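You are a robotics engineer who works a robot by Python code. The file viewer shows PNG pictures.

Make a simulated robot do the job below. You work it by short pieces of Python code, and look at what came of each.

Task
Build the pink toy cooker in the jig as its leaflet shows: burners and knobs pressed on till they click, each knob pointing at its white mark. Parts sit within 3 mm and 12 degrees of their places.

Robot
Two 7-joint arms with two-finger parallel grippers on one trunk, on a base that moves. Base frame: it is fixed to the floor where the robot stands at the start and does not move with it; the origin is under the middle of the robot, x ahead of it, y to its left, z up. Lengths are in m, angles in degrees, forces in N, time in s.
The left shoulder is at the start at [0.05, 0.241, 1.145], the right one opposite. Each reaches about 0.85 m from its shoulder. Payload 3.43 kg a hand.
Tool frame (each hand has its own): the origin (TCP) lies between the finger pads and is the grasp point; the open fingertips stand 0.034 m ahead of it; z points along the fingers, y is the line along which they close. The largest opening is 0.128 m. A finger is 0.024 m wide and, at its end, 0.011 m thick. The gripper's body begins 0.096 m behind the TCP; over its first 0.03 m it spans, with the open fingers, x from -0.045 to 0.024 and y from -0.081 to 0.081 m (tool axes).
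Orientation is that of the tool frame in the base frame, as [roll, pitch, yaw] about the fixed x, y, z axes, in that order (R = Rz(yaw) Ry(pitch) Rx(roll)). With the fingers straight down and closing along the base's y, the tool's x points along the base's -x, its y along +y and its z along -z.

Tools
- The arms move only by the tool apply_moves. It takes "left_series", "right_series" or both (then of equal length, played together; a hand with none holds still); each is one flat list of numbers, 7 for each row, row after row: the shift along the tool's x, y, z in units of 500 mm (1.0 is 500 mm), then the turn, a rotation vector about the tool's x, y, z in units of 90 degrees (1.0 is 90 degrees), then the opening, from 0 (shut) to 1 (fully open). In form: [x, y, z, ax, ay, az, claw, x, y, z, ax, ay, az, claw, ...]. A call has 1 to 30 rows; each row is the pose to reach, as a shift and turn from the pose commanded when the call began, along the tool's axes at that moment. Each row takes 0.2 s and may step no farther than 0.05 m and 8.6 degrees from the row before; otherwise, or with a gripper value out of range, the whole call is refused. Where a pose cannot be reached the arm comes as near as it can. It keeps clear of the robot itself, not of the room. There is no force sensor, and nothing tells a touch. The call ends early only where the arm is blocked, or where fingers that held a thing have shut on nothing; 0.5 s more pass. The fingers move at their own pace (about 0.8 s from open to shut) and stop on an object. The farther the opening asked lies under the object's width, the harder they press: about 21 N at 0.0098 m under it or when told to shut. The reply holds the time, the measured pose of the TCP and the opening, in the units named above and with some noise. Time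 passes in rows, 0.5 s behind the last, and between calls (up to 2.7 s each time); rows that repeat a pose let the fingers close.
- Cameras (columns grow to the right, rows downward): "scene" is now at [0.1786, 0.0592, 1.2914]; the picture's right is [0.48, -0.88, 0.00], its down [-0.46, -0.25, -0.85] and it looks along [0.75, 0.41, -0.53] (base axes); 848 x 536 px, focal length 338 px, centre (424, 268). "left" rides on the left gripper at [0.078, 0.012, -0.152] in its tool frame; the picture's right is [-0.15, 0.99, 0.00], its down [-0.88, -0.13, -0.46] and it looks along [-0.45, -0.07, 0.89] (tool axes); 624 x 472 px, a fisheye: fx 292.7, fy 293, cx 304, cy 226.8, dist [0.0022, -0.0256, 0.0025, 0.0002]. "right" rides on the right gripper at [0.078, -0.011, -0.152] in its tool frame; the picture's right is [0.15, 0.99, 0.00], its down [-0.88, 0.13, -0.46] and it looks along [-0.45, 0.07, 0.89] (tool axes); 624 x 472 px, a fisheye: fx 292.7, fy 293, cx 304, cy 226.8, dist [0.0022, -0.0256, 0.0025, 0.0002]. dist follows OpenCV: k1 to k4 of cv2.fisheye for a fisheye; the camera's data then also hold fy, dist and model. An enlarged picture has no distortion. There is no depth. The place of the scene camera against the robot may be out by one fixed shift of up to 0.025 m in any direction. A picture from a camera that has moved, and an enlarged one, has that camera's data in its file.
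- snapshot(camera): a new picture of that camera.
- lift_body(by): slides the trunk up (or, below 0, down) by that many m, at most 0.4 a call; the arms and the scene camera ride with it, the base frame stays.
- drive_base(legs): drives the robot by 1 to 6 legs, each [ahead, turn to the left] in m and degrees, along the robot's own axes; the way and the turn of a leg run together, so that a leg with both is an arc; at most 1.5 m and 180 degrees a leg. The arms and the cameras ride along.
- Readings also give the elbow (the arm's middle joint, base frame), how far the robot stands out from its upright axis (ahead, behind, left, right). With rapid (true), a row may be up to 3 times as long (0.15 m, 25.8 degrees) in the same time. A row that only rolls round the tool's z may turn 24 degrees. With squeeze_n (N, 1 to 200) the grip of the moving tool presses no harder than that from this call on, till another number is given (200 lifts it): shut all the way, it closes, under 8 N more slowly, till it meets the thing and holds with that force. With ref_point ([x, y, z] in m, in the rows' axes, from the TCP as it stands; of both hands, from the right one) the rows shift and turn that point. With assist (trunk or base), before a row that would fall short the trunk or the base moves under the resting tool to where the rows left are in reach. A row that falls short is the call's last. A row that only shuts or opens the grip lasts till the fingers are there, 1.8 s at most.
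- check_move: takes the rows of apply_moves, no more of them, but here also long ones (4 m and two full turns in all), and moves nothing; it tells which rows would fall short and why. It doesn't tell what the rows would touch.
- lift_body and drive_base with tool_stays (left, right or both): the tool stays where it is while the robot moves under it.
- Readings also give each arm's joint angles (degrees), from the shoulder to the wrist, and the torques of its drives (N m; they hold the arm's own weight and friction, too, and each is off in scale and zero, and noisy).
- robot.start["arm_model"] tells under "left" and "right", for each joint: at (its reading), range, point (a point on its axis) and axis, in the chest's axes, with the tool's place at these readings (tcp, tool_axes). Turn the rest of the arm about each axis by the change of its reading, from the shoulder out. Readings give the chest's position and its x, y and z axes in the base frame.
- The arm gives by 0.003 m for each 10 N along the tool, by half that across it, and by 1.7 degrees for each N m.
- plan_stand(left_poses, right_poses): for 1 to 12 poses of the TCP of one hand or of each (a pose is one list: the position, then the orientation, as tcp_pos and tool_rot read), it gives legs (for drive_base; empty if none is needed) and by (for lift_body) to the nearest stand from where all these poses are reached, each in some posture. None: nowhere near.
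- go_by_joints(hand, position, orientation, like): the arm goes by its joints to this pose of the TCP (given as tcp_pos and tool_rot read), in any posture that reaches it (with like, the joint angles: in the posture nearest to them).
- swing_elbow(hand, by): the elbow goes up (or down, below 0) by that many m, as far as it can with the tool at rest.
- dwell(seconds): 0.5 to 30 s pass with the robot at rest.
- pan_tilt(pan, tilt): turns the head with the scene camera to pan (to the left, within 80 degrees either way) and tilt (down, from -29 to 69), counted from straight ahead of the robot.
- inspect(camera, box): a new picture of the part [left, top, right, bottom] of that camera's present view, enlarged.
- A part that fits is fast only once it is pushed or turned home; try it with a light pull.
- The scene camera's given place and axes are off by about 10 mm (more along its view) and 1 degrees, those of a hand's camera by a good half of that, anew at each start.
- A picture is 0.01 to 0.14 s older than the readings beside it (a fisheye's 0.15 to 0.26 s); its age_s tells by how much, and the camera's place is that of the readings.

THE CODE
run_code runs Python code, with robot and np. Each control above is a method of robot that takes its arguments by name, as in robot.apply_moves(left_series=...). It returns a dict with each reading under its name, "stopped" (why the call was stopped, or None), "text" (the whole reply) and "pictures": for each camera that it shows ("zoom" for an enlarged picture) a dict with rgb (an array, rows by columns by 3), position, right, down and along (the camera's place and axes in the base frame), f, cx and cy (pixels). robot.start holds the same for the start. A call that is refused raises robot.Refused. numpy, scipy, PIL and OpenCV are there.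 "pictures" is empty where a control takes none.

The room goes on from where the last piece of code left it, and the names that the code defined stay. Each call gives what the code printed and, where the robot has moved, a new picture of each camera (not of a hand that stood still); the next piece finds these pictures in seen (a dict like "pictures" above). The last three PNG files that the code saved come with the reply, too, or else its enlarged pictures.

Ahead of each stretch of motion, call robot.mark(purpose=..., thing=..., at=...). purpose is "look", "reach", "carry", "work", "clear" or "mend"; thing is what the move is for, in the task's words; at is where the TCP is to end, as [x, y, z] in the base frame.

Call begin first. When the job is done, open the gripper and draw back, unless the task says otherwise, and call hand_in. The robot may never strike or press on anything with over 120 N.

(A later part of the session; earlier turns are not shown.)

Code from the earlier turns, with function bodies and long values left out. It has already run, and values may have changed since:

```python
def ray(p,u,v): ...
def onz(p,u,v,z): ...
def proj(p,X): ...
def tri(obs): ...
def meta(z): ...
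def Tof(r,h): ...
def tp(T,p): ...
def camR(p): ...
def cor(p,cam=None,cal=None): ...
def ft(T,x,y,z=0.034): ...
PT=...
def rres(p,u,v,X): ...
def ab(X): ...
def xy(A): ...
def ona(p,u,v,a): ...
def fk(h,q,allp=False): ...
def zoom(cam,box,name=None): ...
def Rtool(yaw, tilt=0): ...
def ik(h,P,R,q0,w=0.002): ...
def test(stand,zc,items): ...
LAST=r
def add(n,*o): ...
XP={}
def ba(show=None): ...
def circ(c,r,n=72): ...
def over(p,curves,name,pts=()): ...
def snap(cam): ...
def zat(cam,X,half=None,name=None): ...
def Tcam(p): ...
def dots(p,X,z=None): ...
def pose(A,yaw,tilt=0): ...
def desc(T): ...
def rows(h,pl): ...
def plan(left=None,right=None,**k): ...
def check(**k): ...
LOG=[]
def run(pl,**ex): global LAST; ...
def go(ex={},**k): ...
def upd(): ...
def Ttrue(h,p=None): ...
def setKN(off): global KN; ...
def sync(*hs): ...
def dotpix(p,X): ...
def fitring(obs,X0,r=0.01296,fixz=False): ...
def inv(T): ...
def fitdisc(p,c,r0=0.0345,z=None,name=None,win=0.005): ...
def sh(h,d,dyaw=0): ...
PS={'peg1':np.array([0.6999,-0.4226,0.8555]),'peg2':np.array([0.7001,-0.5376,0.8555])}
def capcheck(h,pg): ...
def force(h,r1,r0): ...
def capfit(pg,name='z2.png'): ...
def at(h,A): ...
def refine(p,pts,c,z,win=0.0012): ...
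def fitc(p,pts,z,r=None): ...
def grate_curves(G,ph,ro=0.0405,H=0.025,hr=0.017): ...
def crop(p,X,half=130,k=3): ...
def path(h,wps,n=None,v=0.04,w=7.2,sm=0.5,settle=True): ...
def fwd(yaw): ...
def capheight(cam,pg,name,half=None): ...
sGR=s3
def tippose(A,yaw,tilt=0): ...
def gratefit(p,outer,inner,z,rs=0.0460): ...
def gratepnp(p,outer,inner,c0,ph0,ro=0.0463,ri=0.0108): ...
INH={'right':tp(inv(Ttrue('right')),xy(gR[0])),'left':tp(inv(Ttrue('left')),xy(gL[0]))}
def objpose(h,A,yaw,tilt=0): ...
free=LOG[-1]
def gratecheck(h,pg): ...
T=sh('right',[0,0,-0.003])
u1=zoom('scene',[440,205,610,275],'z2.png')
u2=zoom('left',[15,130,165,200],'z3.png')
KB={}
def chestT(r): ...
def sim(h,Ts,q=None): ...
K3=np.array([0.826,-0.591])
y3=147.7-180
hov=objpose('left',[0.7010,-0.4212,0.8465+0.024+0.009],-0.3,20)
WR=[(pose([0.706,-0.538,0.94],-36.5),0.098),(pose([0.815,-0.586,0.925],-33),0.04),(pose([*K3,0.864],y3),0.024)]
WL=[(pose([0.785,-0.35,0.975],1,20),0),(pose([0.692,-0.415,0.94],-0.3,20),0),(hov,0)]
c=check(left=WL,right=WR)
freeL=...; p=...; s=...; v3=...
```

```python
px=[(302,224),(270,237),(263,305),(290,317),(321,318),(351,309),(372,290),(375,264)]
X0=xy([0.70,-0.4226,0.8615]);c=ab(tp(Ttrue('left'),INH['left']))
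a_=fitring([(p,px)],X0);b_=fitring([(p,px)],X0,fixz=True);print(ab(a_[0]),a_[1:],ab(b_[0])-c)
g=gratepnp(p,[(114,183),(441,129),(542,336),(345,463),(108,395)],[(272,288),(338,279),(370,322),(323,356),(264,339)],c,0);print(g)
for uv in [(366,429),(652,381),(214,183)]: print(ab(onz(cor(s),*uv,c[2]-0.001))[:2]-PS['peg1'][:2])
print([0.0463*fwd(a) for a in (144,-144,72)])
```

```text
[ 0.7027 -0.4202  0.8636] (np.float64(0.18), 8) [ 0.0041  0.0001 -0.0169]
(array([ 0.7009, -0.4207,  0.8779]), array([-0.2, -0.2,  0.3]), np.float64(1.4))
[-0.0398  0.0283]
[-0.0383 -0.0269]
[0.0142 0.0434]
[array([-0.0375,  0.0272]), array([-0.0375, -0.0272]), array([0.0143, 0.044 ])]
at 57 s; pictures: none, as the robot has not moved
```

```python
robot.mark(purpose='work',thing='left grate',at=(hov[:3,3]-[0,0,0.009]).tolist())
r=run({'left':[(sh('left',[0.002,0.0002,-z]),0) for z in (0.001,0.003,0.007,0.010,0.0115)]});upd()
print(force('left',LOG[-1],freeL),desc(Ttrue('left')),ab(tp(Ttrue('left'),INH['left'])))
p=zat('left',xy(PS['peg1']),85,'z1.png');s=zat('scene',xy(PS['peg1']),60);over(s,grate_curves(np.r_[PS['peg1'][:2],0.8685],0,0.0405,0.023,0.018),'z2.png')
```

```text
left t 57.9 cmd [ 0.69   -0.4203  0.883 ] [-0.3 20.  -0. ] is [ 0.6895 -0.4198  0.8856] [-0.5 20.6  0. ] w 0.0798 elbow [ 0.761 -0.163  1.138] q [77.9, -0.4, -97.3, 99.3, 59.9, -96.6, 124.0] tq [7.77, -1.55, 3.47, 0.61, -0.17, 0.94, 0.11] chest [ 0.3499 -0.222   1.2068]
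[  1.3  -3.7 -13.8] (array([ 0.6893, -0.4203,  0.8864]), array([-0.6, 20.5, -0.1])) [ 0.7025 -0.4211  0.8715]
at 58 s; pictures: scene, left, z1.png, z2.png
```

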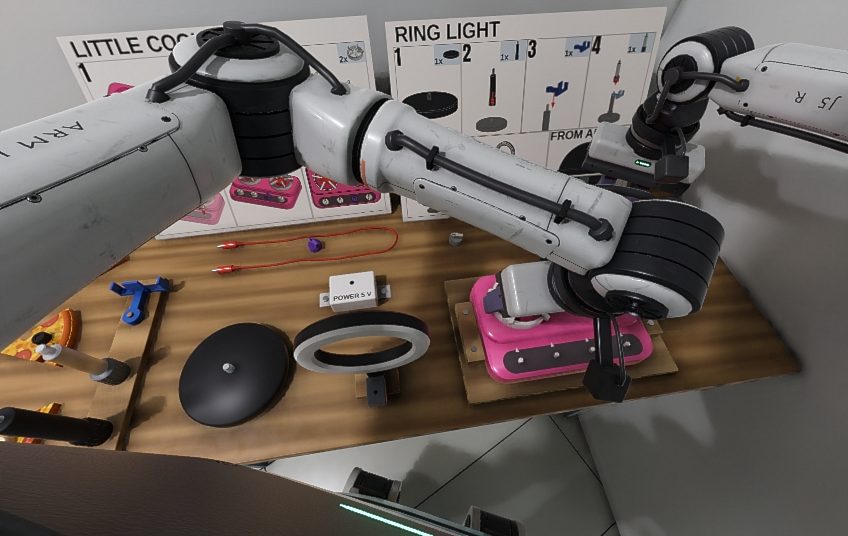

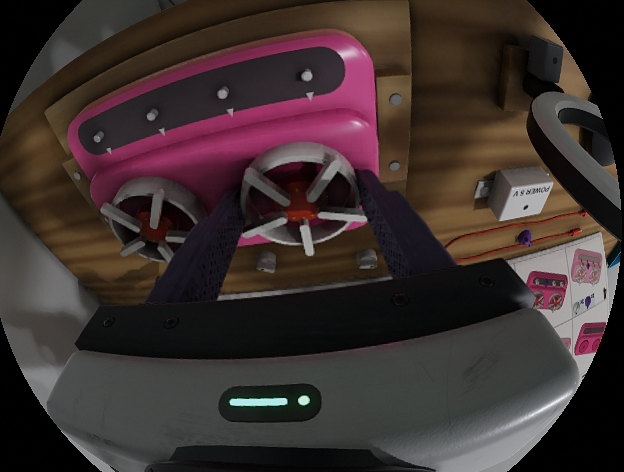

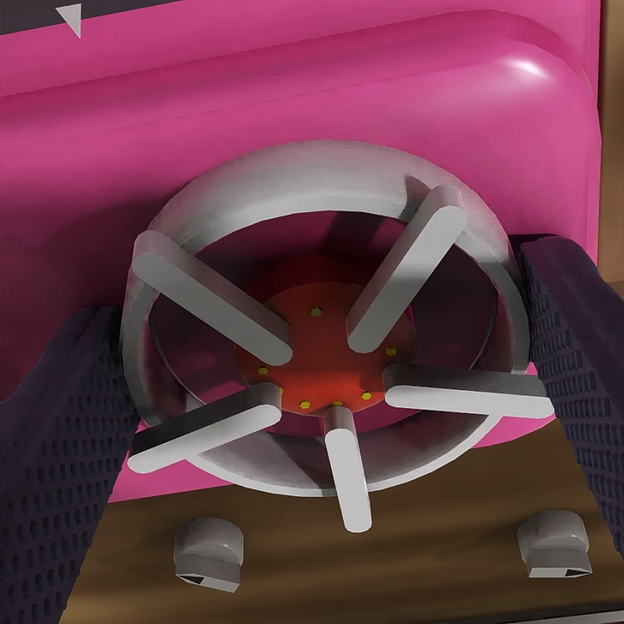

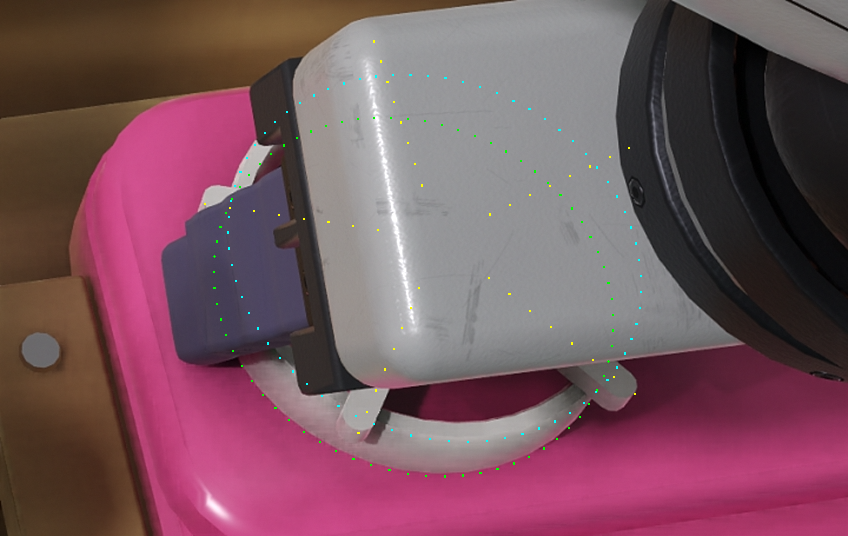

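```python
def knob_curves(c,yaw,H=0.020,hs=0.0115,r=0.0118):
    c=np.array(c);f=np.r_[fwd(yaw),0];s_=np.r_[fwd(yaw+90),0]
    poly=[c+f*0.0115,c+f*0.004+s_*0.003,c-f*0.0106+s_*0.003,c-f*0.0106-s_*0.003,c+f*0.004-s_*0.003,c+f*0.0115]
    P=np.vstack([np.linspace(a,b,8) for a,b in zip(poly,poly[1:])])
    return [circ(c-[0,0,H],r,48),circ(c-[0,0,H-hs],r,48),xy(P),xy(P-[0,0,H-hs])]
def knobfit(p,t,b,z):
    A=ab(onz(cor(p),*t,z));B=ab(onz(cor(p),*b,z));d=A-B;return (A*0.48+B*0.52),np.degrees(np.arctan2(d[1],d[0])),np.linalg.norm(d)
k=knobfit(v3,(323,249),(293,409.5),0.816);print(k);over(v3,knob_curves(k[0],k[1]),'z1.png')
k2_=knobfit(u1,(458,267),(398.5,246),0.816);print(k2_);over(crop(u1,xy(k2_[0]-[0,0,.01]),60,6),knob_curves(k2_[0],k2_[1]),'z2.png')
robot.mark(purpose='clear',thing='left grate',at=xy([0.675,-0.42,0.94]).tolist())
T=sh('left',[0,0,0.0035]);r=run({'left':[(T,0),(T,0.094)]})
KP=np.array([0.8795,-0.1160]);yP=44.5
WL=[(pose([0.678,-0.4203,0.945],-0.3,20),0.094),(pose([0.78,-0.35,0.98],12,9),0.06),(pose([0.865,-0.13,0.935],40,0),0.024),(pose([*KP,0.864],yP),0.024)]
c=check(left=WL)
robot.mark(purpose='reach',thing='purple knob',at=xy([*KP,0.843]).tolist())
r=go(left=WL,sm=0.4);upd()
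vp=zat('left',xy([*KP,0.816]),50,'z3.png')
```

```text
(array([ 0.8274, -0.5923,  0.816 ]), np.float64(145.78525124898536), np.float64(0.02080122971379981))
(array([ 0.8334, -0.4828,  0.816 ]), np.float64(-123.64268716207557), np.float64(0.021359148307564274))
left t 58.6 cmd [ 0.69   -0.4203  0.8865] [-0.3 20.  -0. ] is [ 0.6892 -0.4219  0.8853] [-0.5 20.2 -0.1] w 0.0933 elbow [ 0.759 -0.165  1.138] q [77.9, -0.5, -97.1, 99.1, 60.1, -96.4, 123.8] tq [9.63, -0.56, 5.11, 1.08, 0.27, -0.51, 0.0] chest [ 0.3489 -0.2233  1.2055]
[15] every row is in reach
left t 62.1 cmd [ 0.8795 -0.116   0.864 ] [44.5 -0.   0. ] is [ 0.8787 -0.1157  0.8635] [44.2  0.3  0.2] w 0.0235 elbow [0.742 0.151 1.148] q [70.1, 59.8, -83.8, 103.1, 77.6, -81.7, 111.5] tq [9.82, 2.81, 6.65, 1.49, -0.04, 0.08, 0.04] chest [ 0.3492 -0.2228  1.205 ]
at 62 s; pictures: scene, left, z1.png, z2.png, z3.png
```

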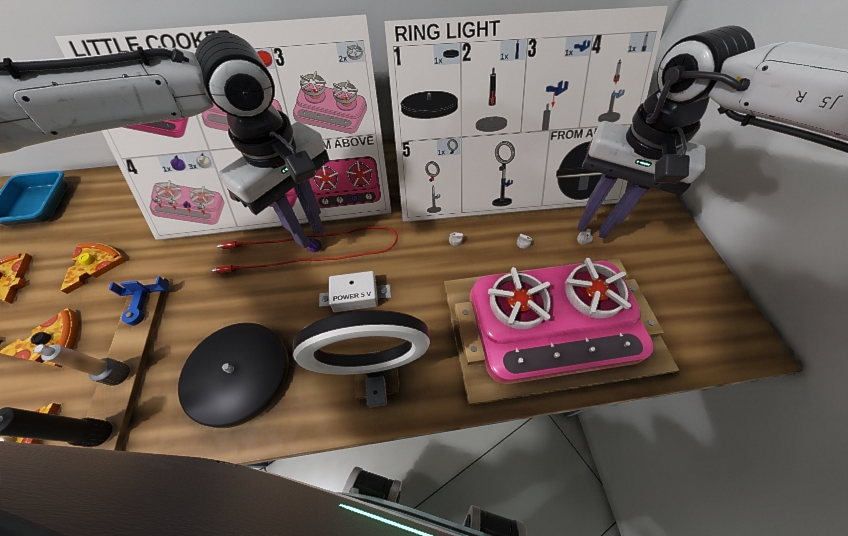

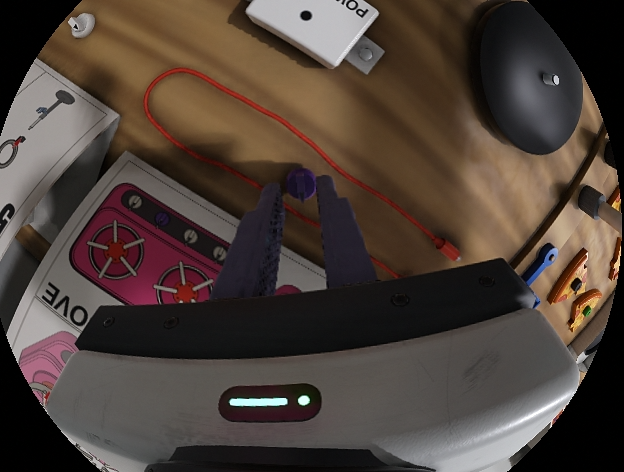

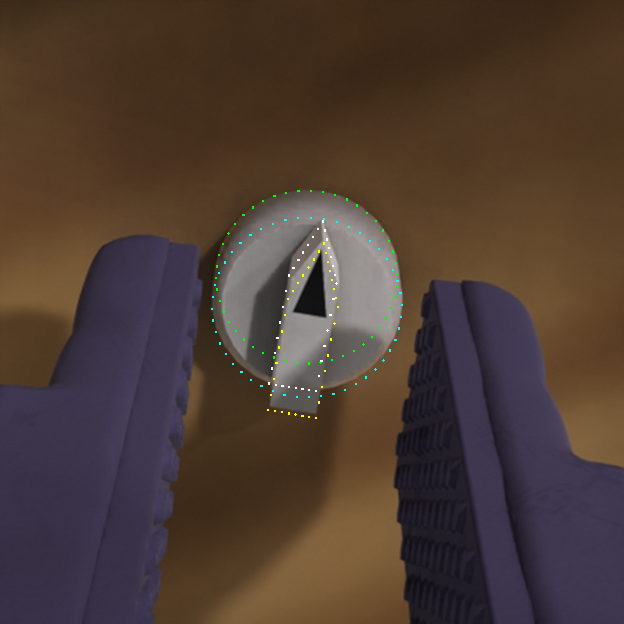

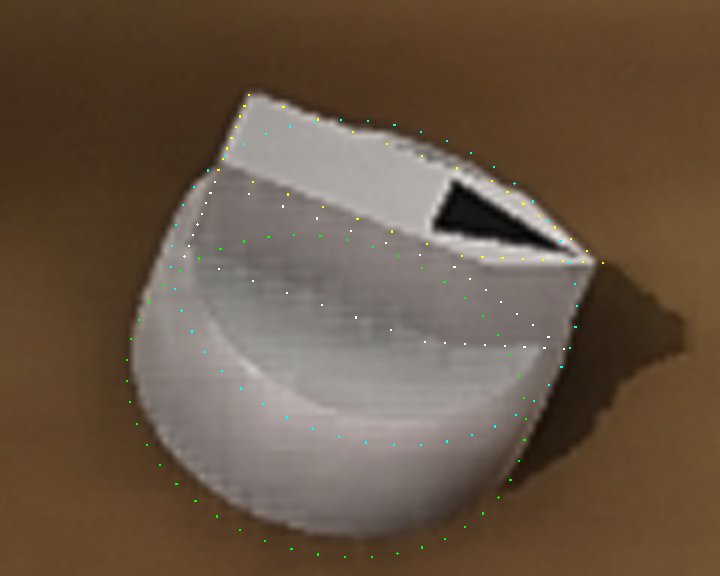

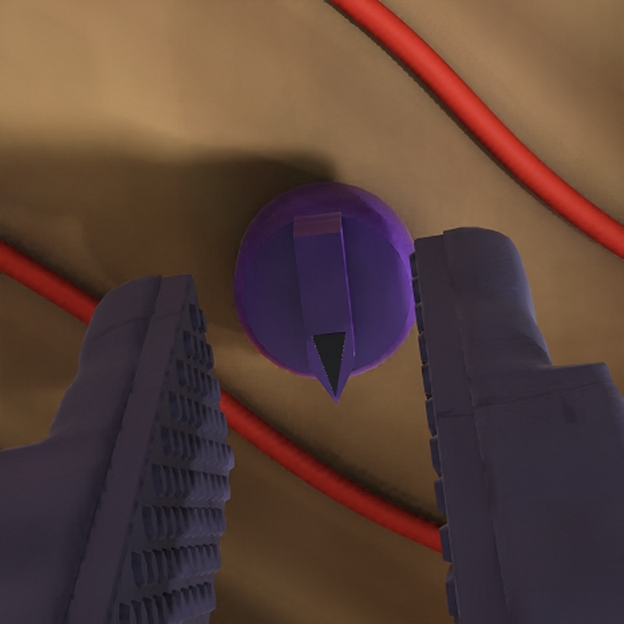

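```python
robot.mark(purpose='reach',thing='white knob',at=xy([*K3,0.8435]).tolist())
r=robot.swing_elbow(hand='right',by=0.04);LAST=r;LOG.append({k:v for k,v in r.items() if k!='pictures'});upd()
print(r['stopped'],r['right_joint angles'],ab(r['right_elbow']),desc(Ttrue('right')),desc(Ttrue('left')))
sim('right',[pose([0.825,-0.59,0.93],-40),pose([0.70,-0.57,0.93],-110),pose([0.624,-0.556,0.88],-180)])
def knob_curves(c,yaw,H=0.019,hs=0.011,r=0.0117):
    c=np.array(c);f=np.r_[fwd(yaw),0];s_=np.r_[fwd(yaw+90),0]
    poly=[c+f*0.0105,c+f*0.005+s_*0.003,c-f*0.0105+s_*0.003,c-f*0.0105-s_*0.003,c+f*0.005-s_*0.003,c+f*0.0105]
    P=np.vstack([np.linspace(a,b,8) for a,b in zip(poly,poly[1:])])
    return [circ(c-[0,0,H],r,48),circ(c-[0,0,H-hs],r,48),xy(P),xy(P-[0,0,H-hs])]
def knobfit(p,t,b,z):
    A=ab(onz(cor(p),*t,z));B=ab(onz(cor(p),*b,z));d=A-B;return (A+B)/2,np.degrees(np.arctan2(d[1],d[0])),np.linalg.norm(d)
v3=zat('right',xy([*K3,0.816]),50,'z1.png');vp=zat('left',xy([*KP,0.816]),50,'z2.png')
w=zoom('scene',[470,250,660,385],'z3.png')
```

```text
None [93.5, 15.1, -120.9, 58.6, -70.0, 66.9, -133.0] [ 0.5521 -0.6423  1.212 ] (array([ 0.8249, -0.5906,  0.8648]), array([-32.4,  -0.2,   0.1])) (array([ 0.8779, -0.1161,  0.8629]), array([44.1,  0.2,  0.1]))
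[ 0.825 -0.59   0.93 ] [-40.  -0.   0.] [ 100.   17. -119.   62.  -68.   72. -124.] 0.0 elbow [ 0.543 -0.65   1.25 ]
[ 0.7  -0.57  0.93] [-110.   -0.    0.] [ 114.   32. -130.  101.  -73.   61.  -36.] 0.0 elbow [ 0.469 -0.703  1.306]
[ 0.624 -0.556  0.88 ] [180.  -0.   0.] [ 114.   37. -138.  118.  -86.   53.   48.] 0.0 elbow [ 0.448 -0.72   1.296]
at 63 s; pictures: scene, z1.png, z2.png, z3.png
```

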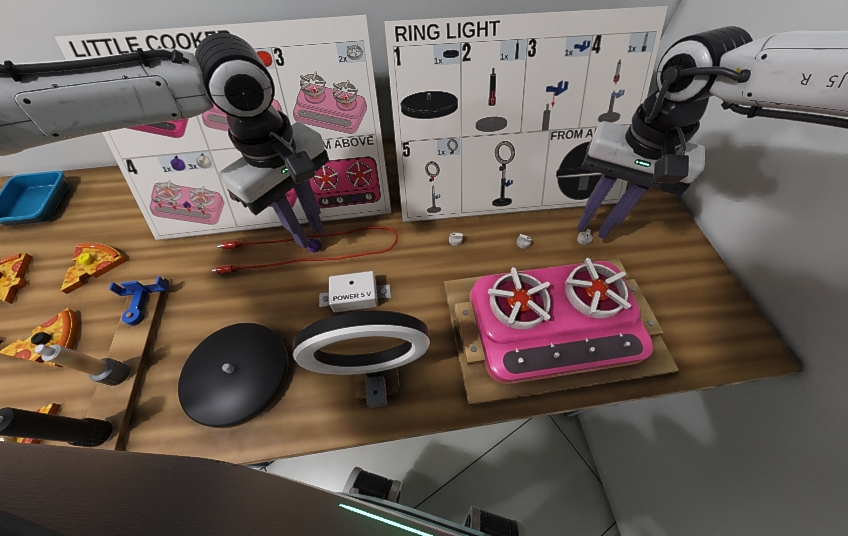

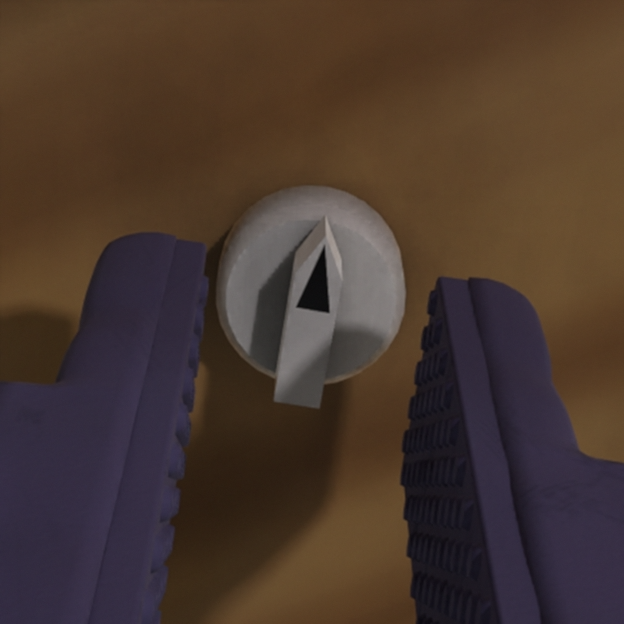

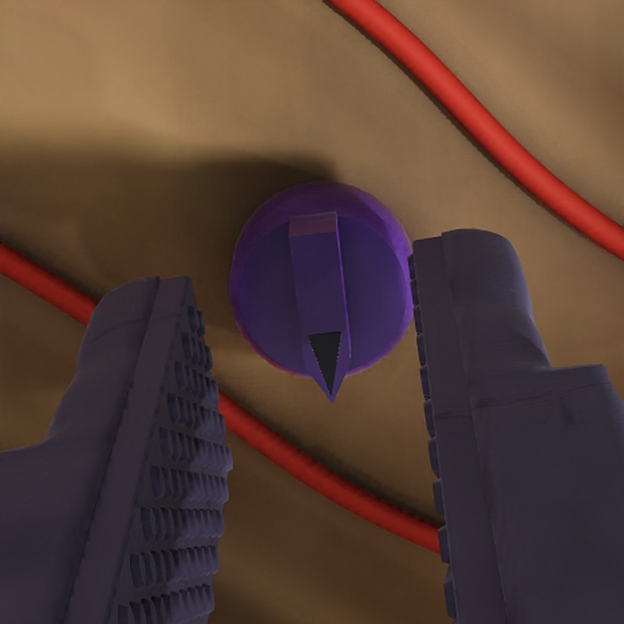

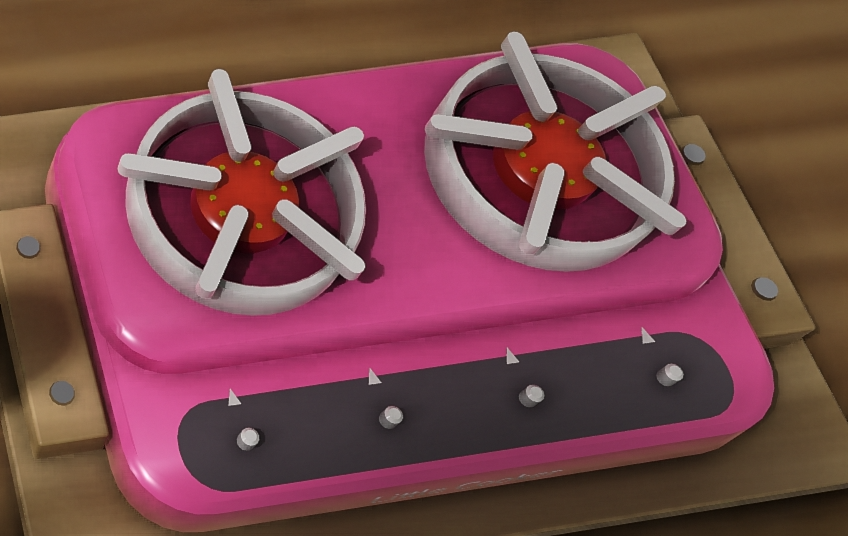

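```python
kR=knobfit(v3,(326,245),(296.5,404.5),0.8163);kL=knobfit(vp,(333,403),(314,234.5),0.8178);print(kR,kL)
for i,uv in enumerate([(249,436),(393.5,413),(534.5,392.5),(673.5,371.5)]):
    PS['st%d'%(i+1)]=ab(onz(cor(w),*uv,0.8385));print(ab(XP['st%d'%(i+1)]),PS['st%d'%(i+1)],ab(XP['m%d'%(i+1)]))
def to(h,A,yaw):
    a,e=desc(Ttrue(h));return sh(h,np.array(A)-ab(Ttrue(h)[:3,3]),(yaw-e[0]+180)%360-180)
TRg=to('right',[*kR[0][:2],0.8437],kR[1]-180);TLg=to('left',[*kL[0][:2],0.8452],kL[1])
robot.mark(purpose='reach',thing='white knob and purple knob',at=xy([*kR[0][:2],0.8437]).tolist())
pl=plan(left=[(TLg,0.02)],right=[(TRg,0.02)],n=3)
for h in pl: pl[h].append((pl[h][-1][0],0.0))
r=run(pl);upd()
print(desc(Ttrue('left')),desc(Ttrue('right')))
for h,k,nm in (('right',kR,'z1.png'),('left',kL,'z2.png')):
    INH[h]=tp(inv(Ttrue(h)),xy(k[0]));p=zat(h,xy(k[0]),40);over(p,knob_curves(k[0],k[1]),nm)
print(INH)
s=zat('scene',xy(kR[0]),40,'z3.png')
```

```text
(array([ 0.8265, -0.5914,  0.8163]), np.float64(145.84608090839626), np.float64(0.020588611965063123)) (array([ 0.8782, -0.1154,  0.8178]), np.float64(40.94897332083603), np.float64(0.021508866674796824))
[ 0.6213 -0.4044  0.8398] [ 0.6216 -0.4051  0.8385] [ 0.6399 -0.4047  0.833 ]
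[ 0.6214 -0.4549  0.8395] [ 0.6221 -0.456   0.8385] [ 0.6402 -0.4552  0.8331]
[ 0.6215 -0.505   0.8392] [ 0.6219 -0.5062  0.8385] [ 0.6403 -0.5064  0.8316]
[ 0.6217 -0.5556  0.8386] [ 0.622  -0.5566  0.8385] [ 0.6404 -0.557   0.8314]
left t 64.9 cmd [ 0.8798 -0.1154  0.8463] [41.3 -0.   0. ] is [ 0.8791 -0.1138  0.8463] [41.4  0.3  0.1] w 0.0049 elbow [0.746 0.146 1.144] q [68.8, 59.2, -85.1, 101.7, 76.5, -79.4, 108.4] tq [10.18, 2.48, 6.56, 1.57, 0.02, 0.0, 0.03] chest [ 0.3491 -0.2228  1.205 ]
right t 64.9 cmd [ 0.8277 -0.5918  0.8429] [-34.1  -0.    0. ] is [ 0.8266 -0.5937  0.8438] [-34.3  -0.4  -0.1] w 0.0045 elbow [ 0.557 -0.635  1.199] q [90.8, 13.8, -120.9, 55.4, -70.3, 65.8, -132.5] tq [23.23, 1.72, 4.53, -1.25, 0.07, -0.03, -0.18] chest [ 0.3491 -0.2228  1.205 ]
(array([ 0.8789, -0.1146,  0.8456]), array([41.5,  0.2,  0.1])) (array([ 0.8263, -0.5916,  0.8433]), array([-34.4,  -0.4,   0.2]))
{'right': array([-0.0003,  0.0002,  0.027 ]), 'left': array([ 0.0012, -0.0001,  0.0278])}
at 65 s; pictures: scene, right, left, z1.png, z2.png, z3.png
```

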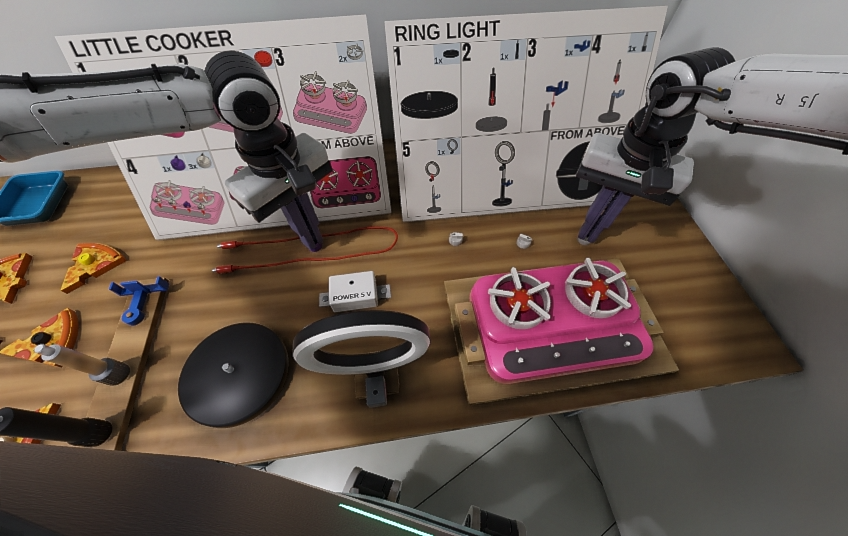

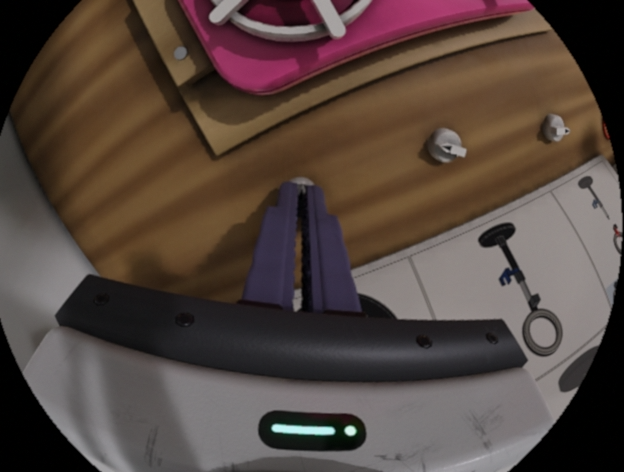

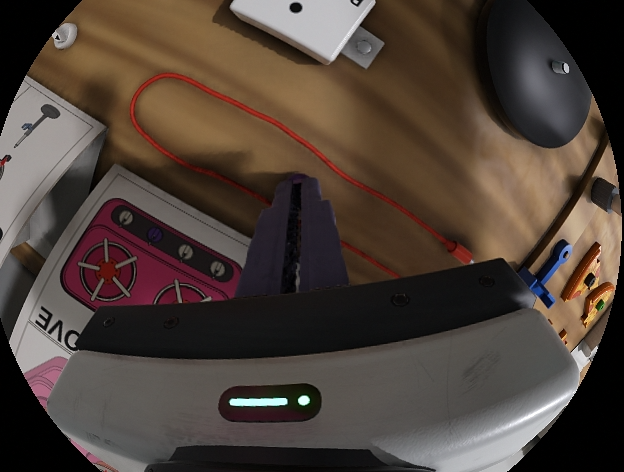

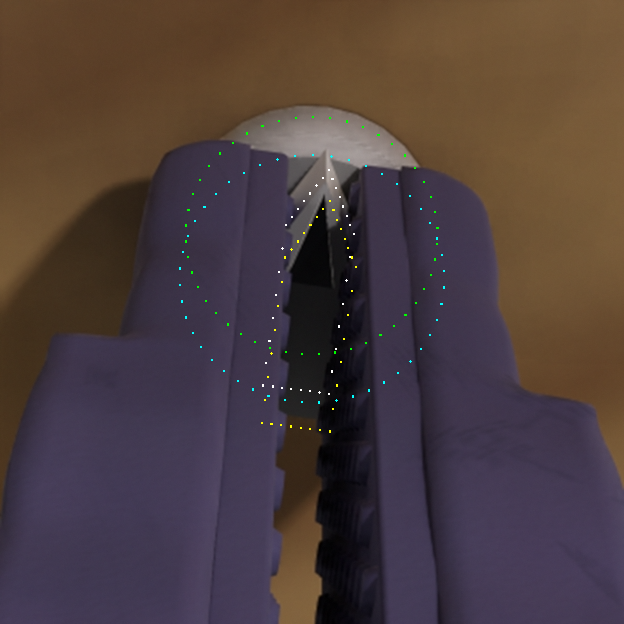

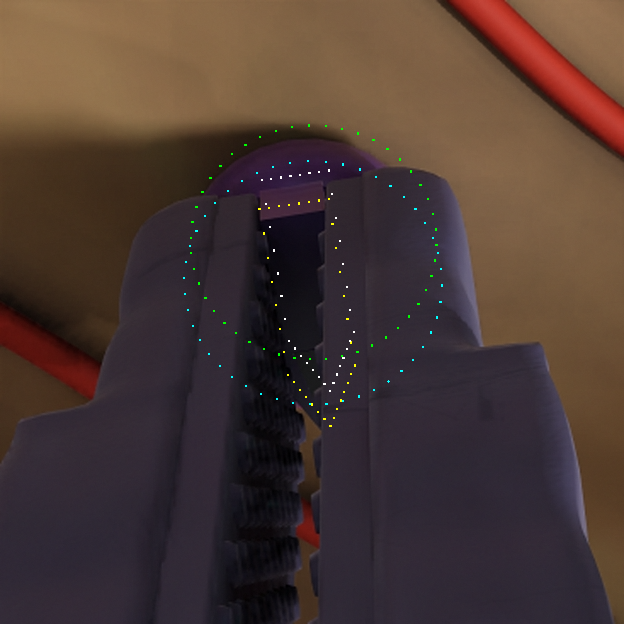

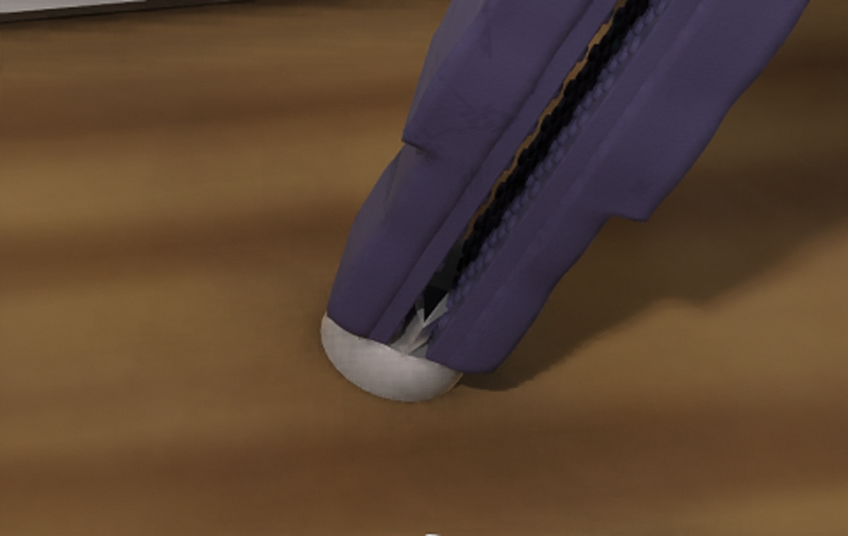

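```python
INH['right']=np.array([0.0009,0.0,0.027]);INH['left']=np.array([0.0,-0.0004,0.0278])
WR=[(pose([0.825,-0.591,0.885],-36),0),(pose([0.81,-0.588,0.945],-62),0),(pose([0.66,-0.558,0.942],-160),0)]
WL=[(pose([0.875,-0.116,0.89],39),0),(pose([0.80,-0.15,0.96],0),0)]
check(left=WL,right=WR)
robot.mark(purpose='carry',thing='white knob',at=xy([*PS['st4'][:2],0.879]).tolist())
r=go(left=WL,right=WR);upd()
sim('right',[pose([0.622,-0.556,0.88],-180)])
```

```text
[21, 21] every row is in reach
left t 69.3 cmd [ 0.8  -0.15  0.96] [ 0. -0.  0.] is [ 0.799  -0.149   0.9591] [ 0.   0.2 -0.1] w 0.0049 elbow [0.752 0.148 1.174] q [79.1, 60.1, -79.3, 121.9, 85.9, -93.8, 84.9] tq [9.89, 0.62, 6.48, 0.76, 0.09, -0.04, 0.02] chest [ 0.3491 -0.2229  1.2057]
right t 69.3 cmd [ 0.66  -0.558  0.942] [-160.   -0.    0.] is [ 0.6587 -0.5579  0.9443] [-159.9    0.2   -0.3] w 0.0045 elbow [ 0.436 -0.724  1.303] q [114.8, 39.0, -125.6, 112.0, -77.9, 65.6, 20.5] tq [17.72, 0.7, 5.47, -1.07, 0.14, 0.05, -0.21] chest [ 0.3491 -0.2229  1.2057]
[ 0.622 -0.556  0.88 ] [180.  -0.   0.] [ 109.   41. -131.  118.  -90.   59.   48.] 0.0 elbow [ 0.437 -0.734  1.272]
at 69 s; pictures: scene, right, left
```

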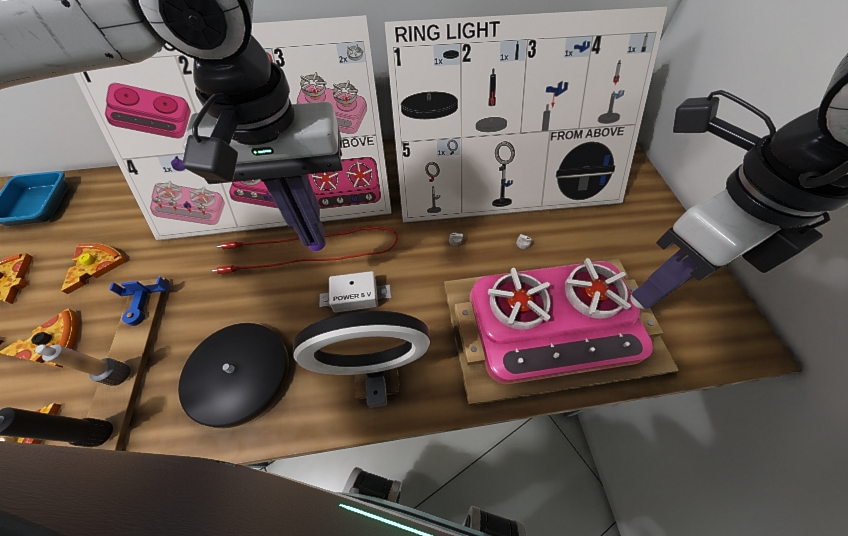

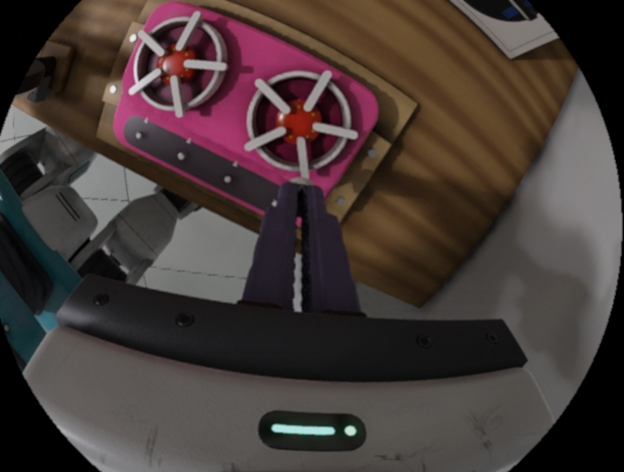

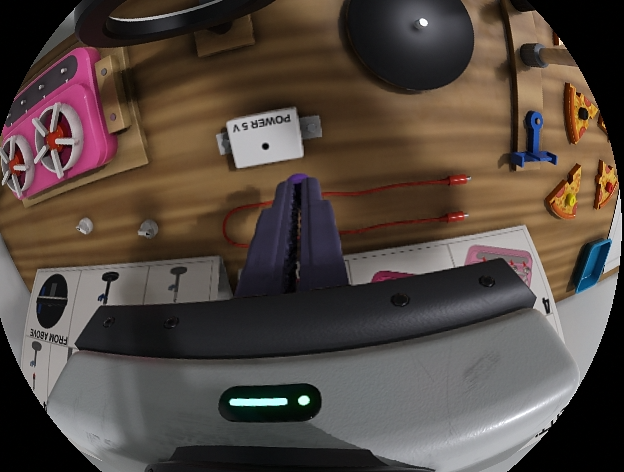

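```python
p0=zoom('right',[110,90,330,260]);over(p0,[],'z3.png',[xy(PS['st%d'%i]+[0,0,0.0015]) for i in (1,2,3,4)])
hov=objpose('right',[0.6232,-0.5555,0.863],-180)
WR=[(pose([0.627,-0.556,0.93],-177),0),(hov,0)]
r=go(right=WR,sm=0.3,n=7);upd();free=LOG[-1]
def knobcheck(h,stn,other):
    T=Ttrue(h);c=ab(tp(T,INH[h]));print('true',*desc(T),'knob top',c)
    p=zat(h,xy(c-[0,0,0.02]),95);over(p,knob_curves(c,0)[:1],'z1.png',[xy(PS['st%d'%i]+[0,0,0.0015]) for i in (1,2,3,4)]+[xy(MK[i]+[0,0,0.0015]) for i in range(4)])
    s=zat('scene',xy(PS[stn]),45);over(s,knob_curves(np.r_[PS[stn][:2],c[2]-0.0015],0)[:2],'z2.png',[xy(PS['st%d'%i]) for i in (1,2,3,4)]+[xy(m) for m in MK])
    return p,s
MK=[ab(onz(cor(w),*uv,0.8318)) for uv in [(230,388),(370,367),(506.5,347),(641.5,327)]];print(MK)
p,s=knobcheck('right','st4','left')
```

```text
right t 71.2 cmd [ 0.6223 -0.5555  0.89  ] [180.  -0.   0.] is [ 0.6214 -0.5551  0.8928] [-180.     0.2   -0.1] w 0.0045 elbow [ 0.424 -0.742  1.257] q [105.3, 44.4, -124.0, 118.7, -91.1, 64.6, 47.5] tq [15.52, 0.52, 5.45, -0.14, 0.16, -0.11, -0.21] chest [ 0.3504 -0.222   1.2059]
[array([ 0.6405, -0.4056,  0.8318]), array([ 0.6407, -0.4564,  0.8318]), array([ 0.6407, -0.5067,  0.8318]), array([ 0.6408, -0.5572,  0.8318])]
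true [ 0.6205 -0.5553  0.8921] [180.    0.2  -0.1] knob top [ 0.6213 -0.5553  0.8651]
at 71 s; pictures: scene, right, z3.png, z1.png, z2.png
```

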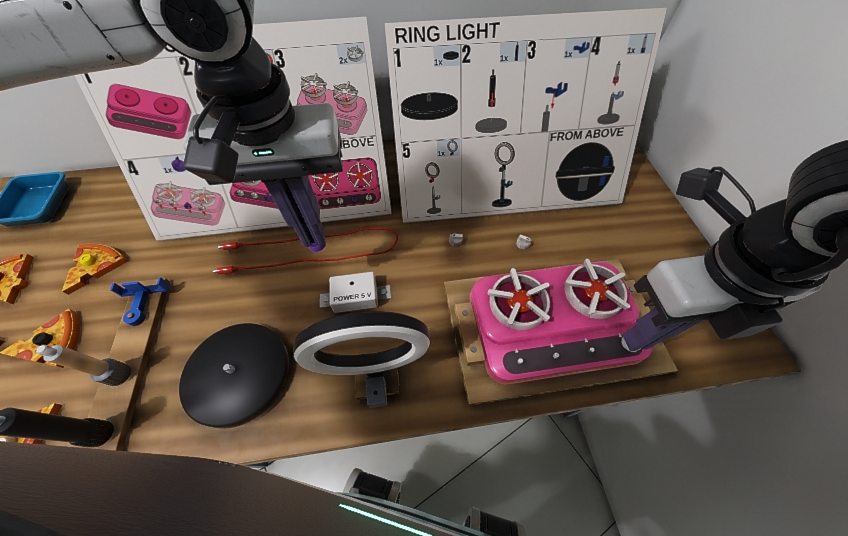

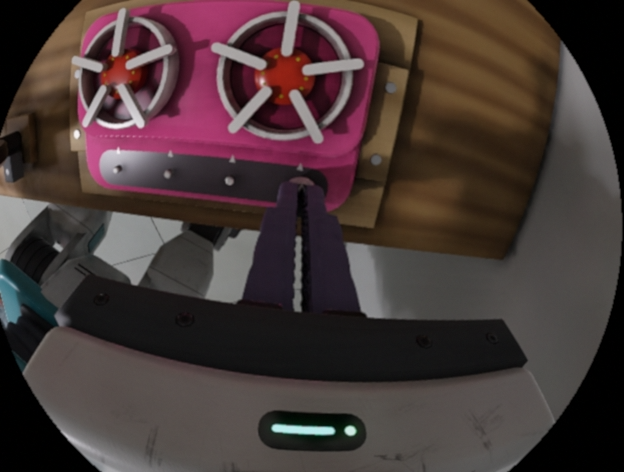

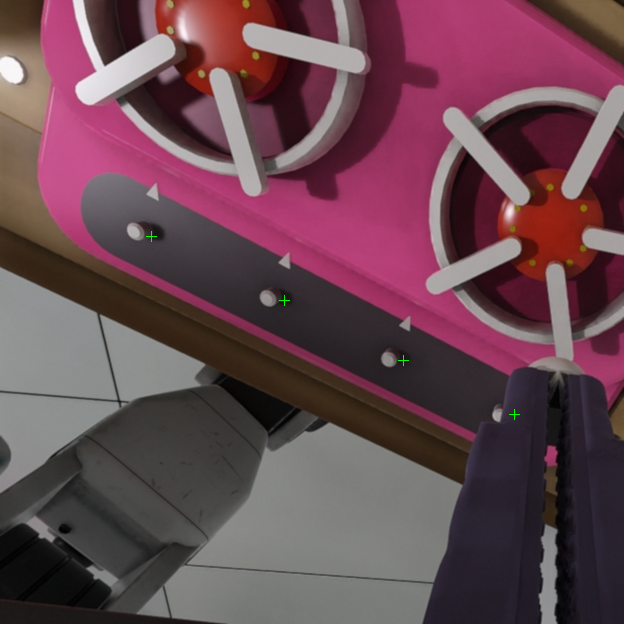

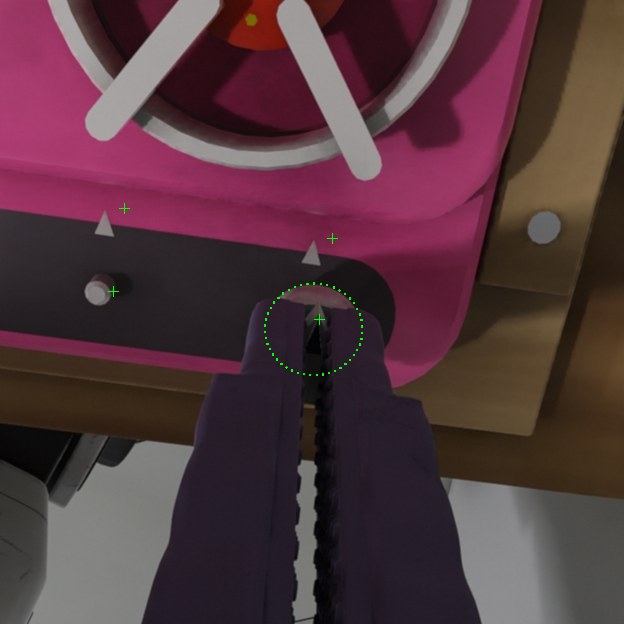

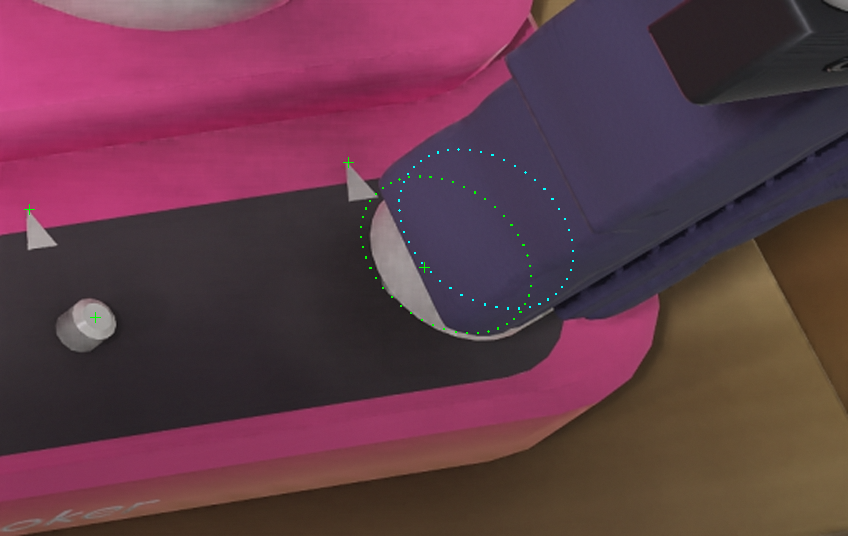

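```python
r=go(right=[(sh('right',[0.0012,0.0022,-0.002]),0)],n=2);upd();free=LOG[-1]
p,s=knobcheck('right','st4','left')
l=zoom('left',[0,90,50,140],'z3.png')
```

```text
right t 71.8 cmd [ 0.6235 -0.5533  0.888 ] [180.  -0.   0.] is [ 0.6223 -0.5533  0.8903] [-179.9    0.1   -0.1] w 0.0045 elbow [ 0.424 -0.742  1.257] q [105.0, 44.0, -124.0, 118.7, -91.4, 64.4, 47.9] tq [15.49, 0.4, 5.35, -0.2, -0.08, -0.17, -0.13] chest [ 0.3504 -0.222   1.2059]
true [ 0.6219 -0.5523  0.8906] [-180.     0.    -0.2] knob top [ 0.6228 -0.5522  0.8636]
at 72 s; pictures: scene, z1.png, z2.png, z3.png
```

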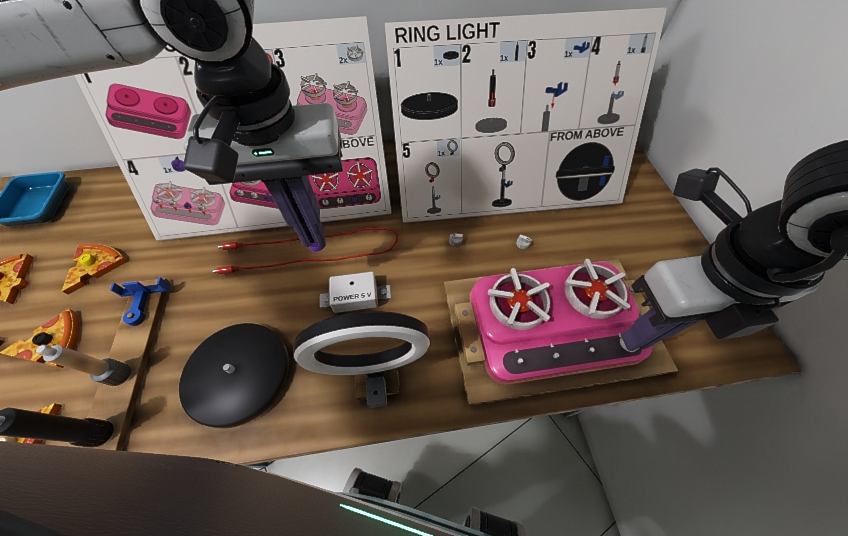

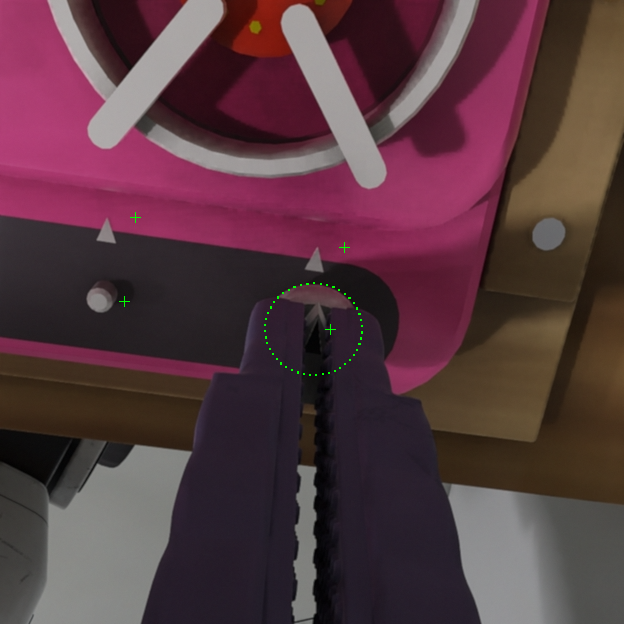

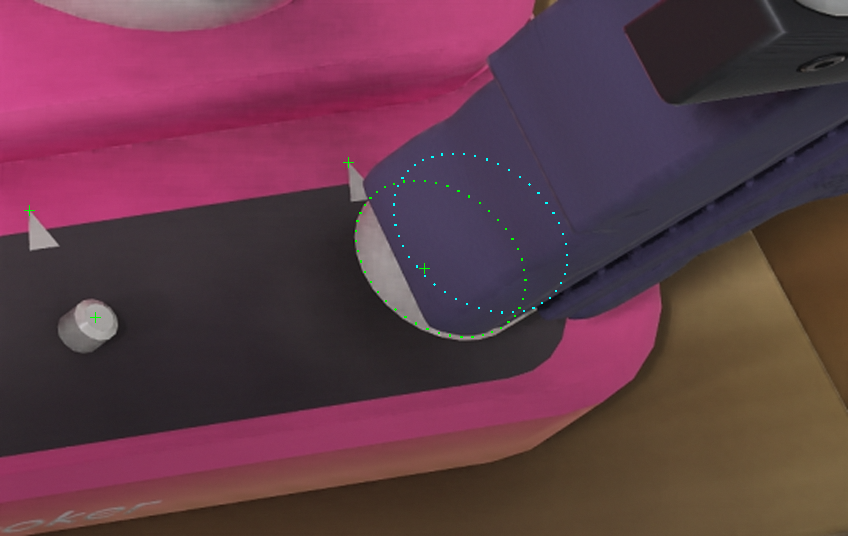

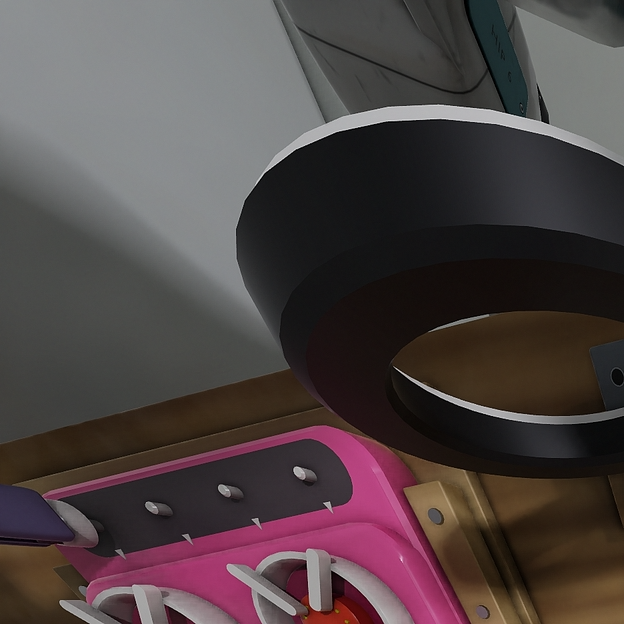

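```python
T=Ttrue('right');c=ab(tp(T,INH['right']))
for z in (0.831,0.8333,0.8355):
    m3,m4=ab(onz(cor(p),107.5,217,z)),ab(onz(cor(p),317,247,z));s3_=ab(onz(cor(p),99,301,z+0.0067))
    print(z,m3,m4,np.linalg.norm(m3-m4),s3_,'need',(m4-MK[3]+PS['st4']-c)[:2],(s3_-PS['st3']+PS['st4']-c)[:2])
print(p['age_s'],s['age_s'])
p2=zat('right',xy(c-[0,0,0.03]),32);over(p2,knob_curves(c,0),'z1.png')
l=zoom('left',[16,92,36,122]);over(l,knob_curves(np.r_[PS['st4'][:2],c[2]-0.0015],0)[:2],'z2.png',[xy(PS['st%d'%i]) for i in (1,2,3,4)]+[xy(m) for m in MK])
```

```text
0.831 [ 0.6393 -0.4995  0.831 ] [ 0.6394 -0.5506  0.831 ] 0.051109740835247545 [ 0.6202 -0.4995  0.8377] need [-0.0022  0.0022] [-0.0025  0.0023]
0.8333 [ 0.6399 -0.5     0.8333] [ 0.64   -0.5505  0.8333] 0.05054692415394208 [ 0.621 -0.5    0.84 ] need [-0.0016  0.0023] [-0.0017  0.0018]
0.8355 [ 0.6405 -0.5004  0.8355] [ 0.6406 -0.5504  0.8355] 0.05000857776312811 [ 0.6218 -0.5005  0.8422] need [-0.001   0.0023] [-0.0009  0.0013]
0.188 0.129
at 72 s; pictures: z1.png, z2.png
```

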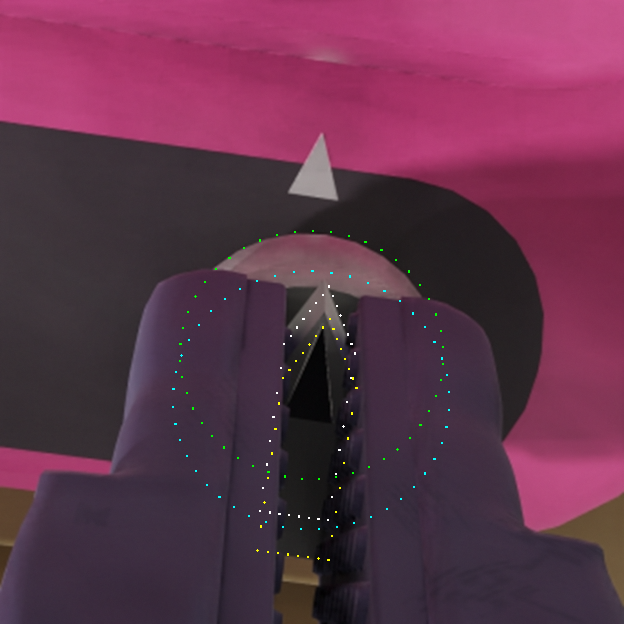

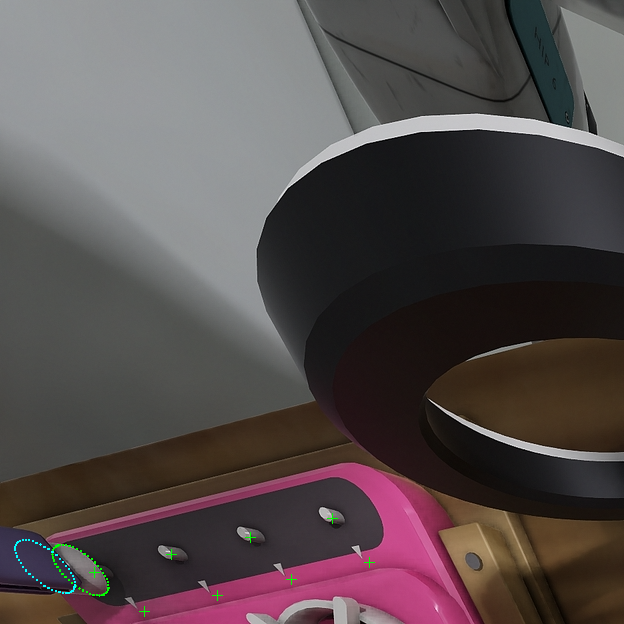

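```python
sl=snap('left');u,v=proj(cor(sl),xy(PS['st4']));print(u,v)
l=zoom('left',[u-8,v-16,u+22,v+8]);print(meta(l))
over(l,knob_curves(np.r_[PS['st4'][:2],c[2]-0.0015],0)[:1],'z2.png',[xy(PS['st%d'%i]) for i in (1,2,3,4)]+[xy(m) for m in MK])
lc=crop(l,xy(PS['st4']+[0,0.02,0]),100,4);over(lc,knob_curves(np.r_[PS['st4'][:2],c[2]-0.0015],0)[:1],'z1.png',[xy(PS['st%d'%i]) for i in (1,2,3,4)]+[xy(m) for m in MK])
```

```text
7.871933457978685 117.5125286321489
Traceback (most recent call last):
  File "code78", line 3, in <module>
    l=zoom('left',[u-8,v-16,u+22,v+8]);print(meta(l))
  File "code13", line 3, in zoom
    r=robot.inspect(camera=cam,box=[float(x) for x in box])
Refused: -0.1280665420213154 is not a number from 0 to 624
at 72 s; pictures: none, as the robot has not moved
```

```python
best=None
for box in ([2,104,30,132],[6,118,36,148],[4,112,50,158],[8,112,20,124],[2,125,62,185]):
    q=zoom('left',box,'z2.png');uv=proj(cor(q),xy(PS['st4']));print(box,q['f'],uv)
    if 40<uv[0]<600 and 30<uv[1]<600 and (best is None or q['f']>best['f']): best=q;BOXL=box
l=best
lc=crop(l,xy(PS['st4']+[0,0.02,0]),100,4);over(lc,knob_curves(np.r_[PS['st4'][:2],c[2]-0.0015],0)[:1],'z2.png',[xy(PS['st%d'%i]) for i in (1,2,3,4)]+[xy(m) for m in MK])
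```

```text
[2, 104, 30, 132] 384.8 [ 91.8835 554.7169]
[6, 118, 36, 148] 1172.9 [ 39.2044 145.0563]
[4, 112, 50, 158] 345.3 [ 82.4384 497.7616]
[8, 112, 20, 124] 405.5 [ 96.9461 584.6772]
[2, 125, 62, 185] 319.7 [ 76.4112 460.9431]
at 72 s; pictures: z2.png
```

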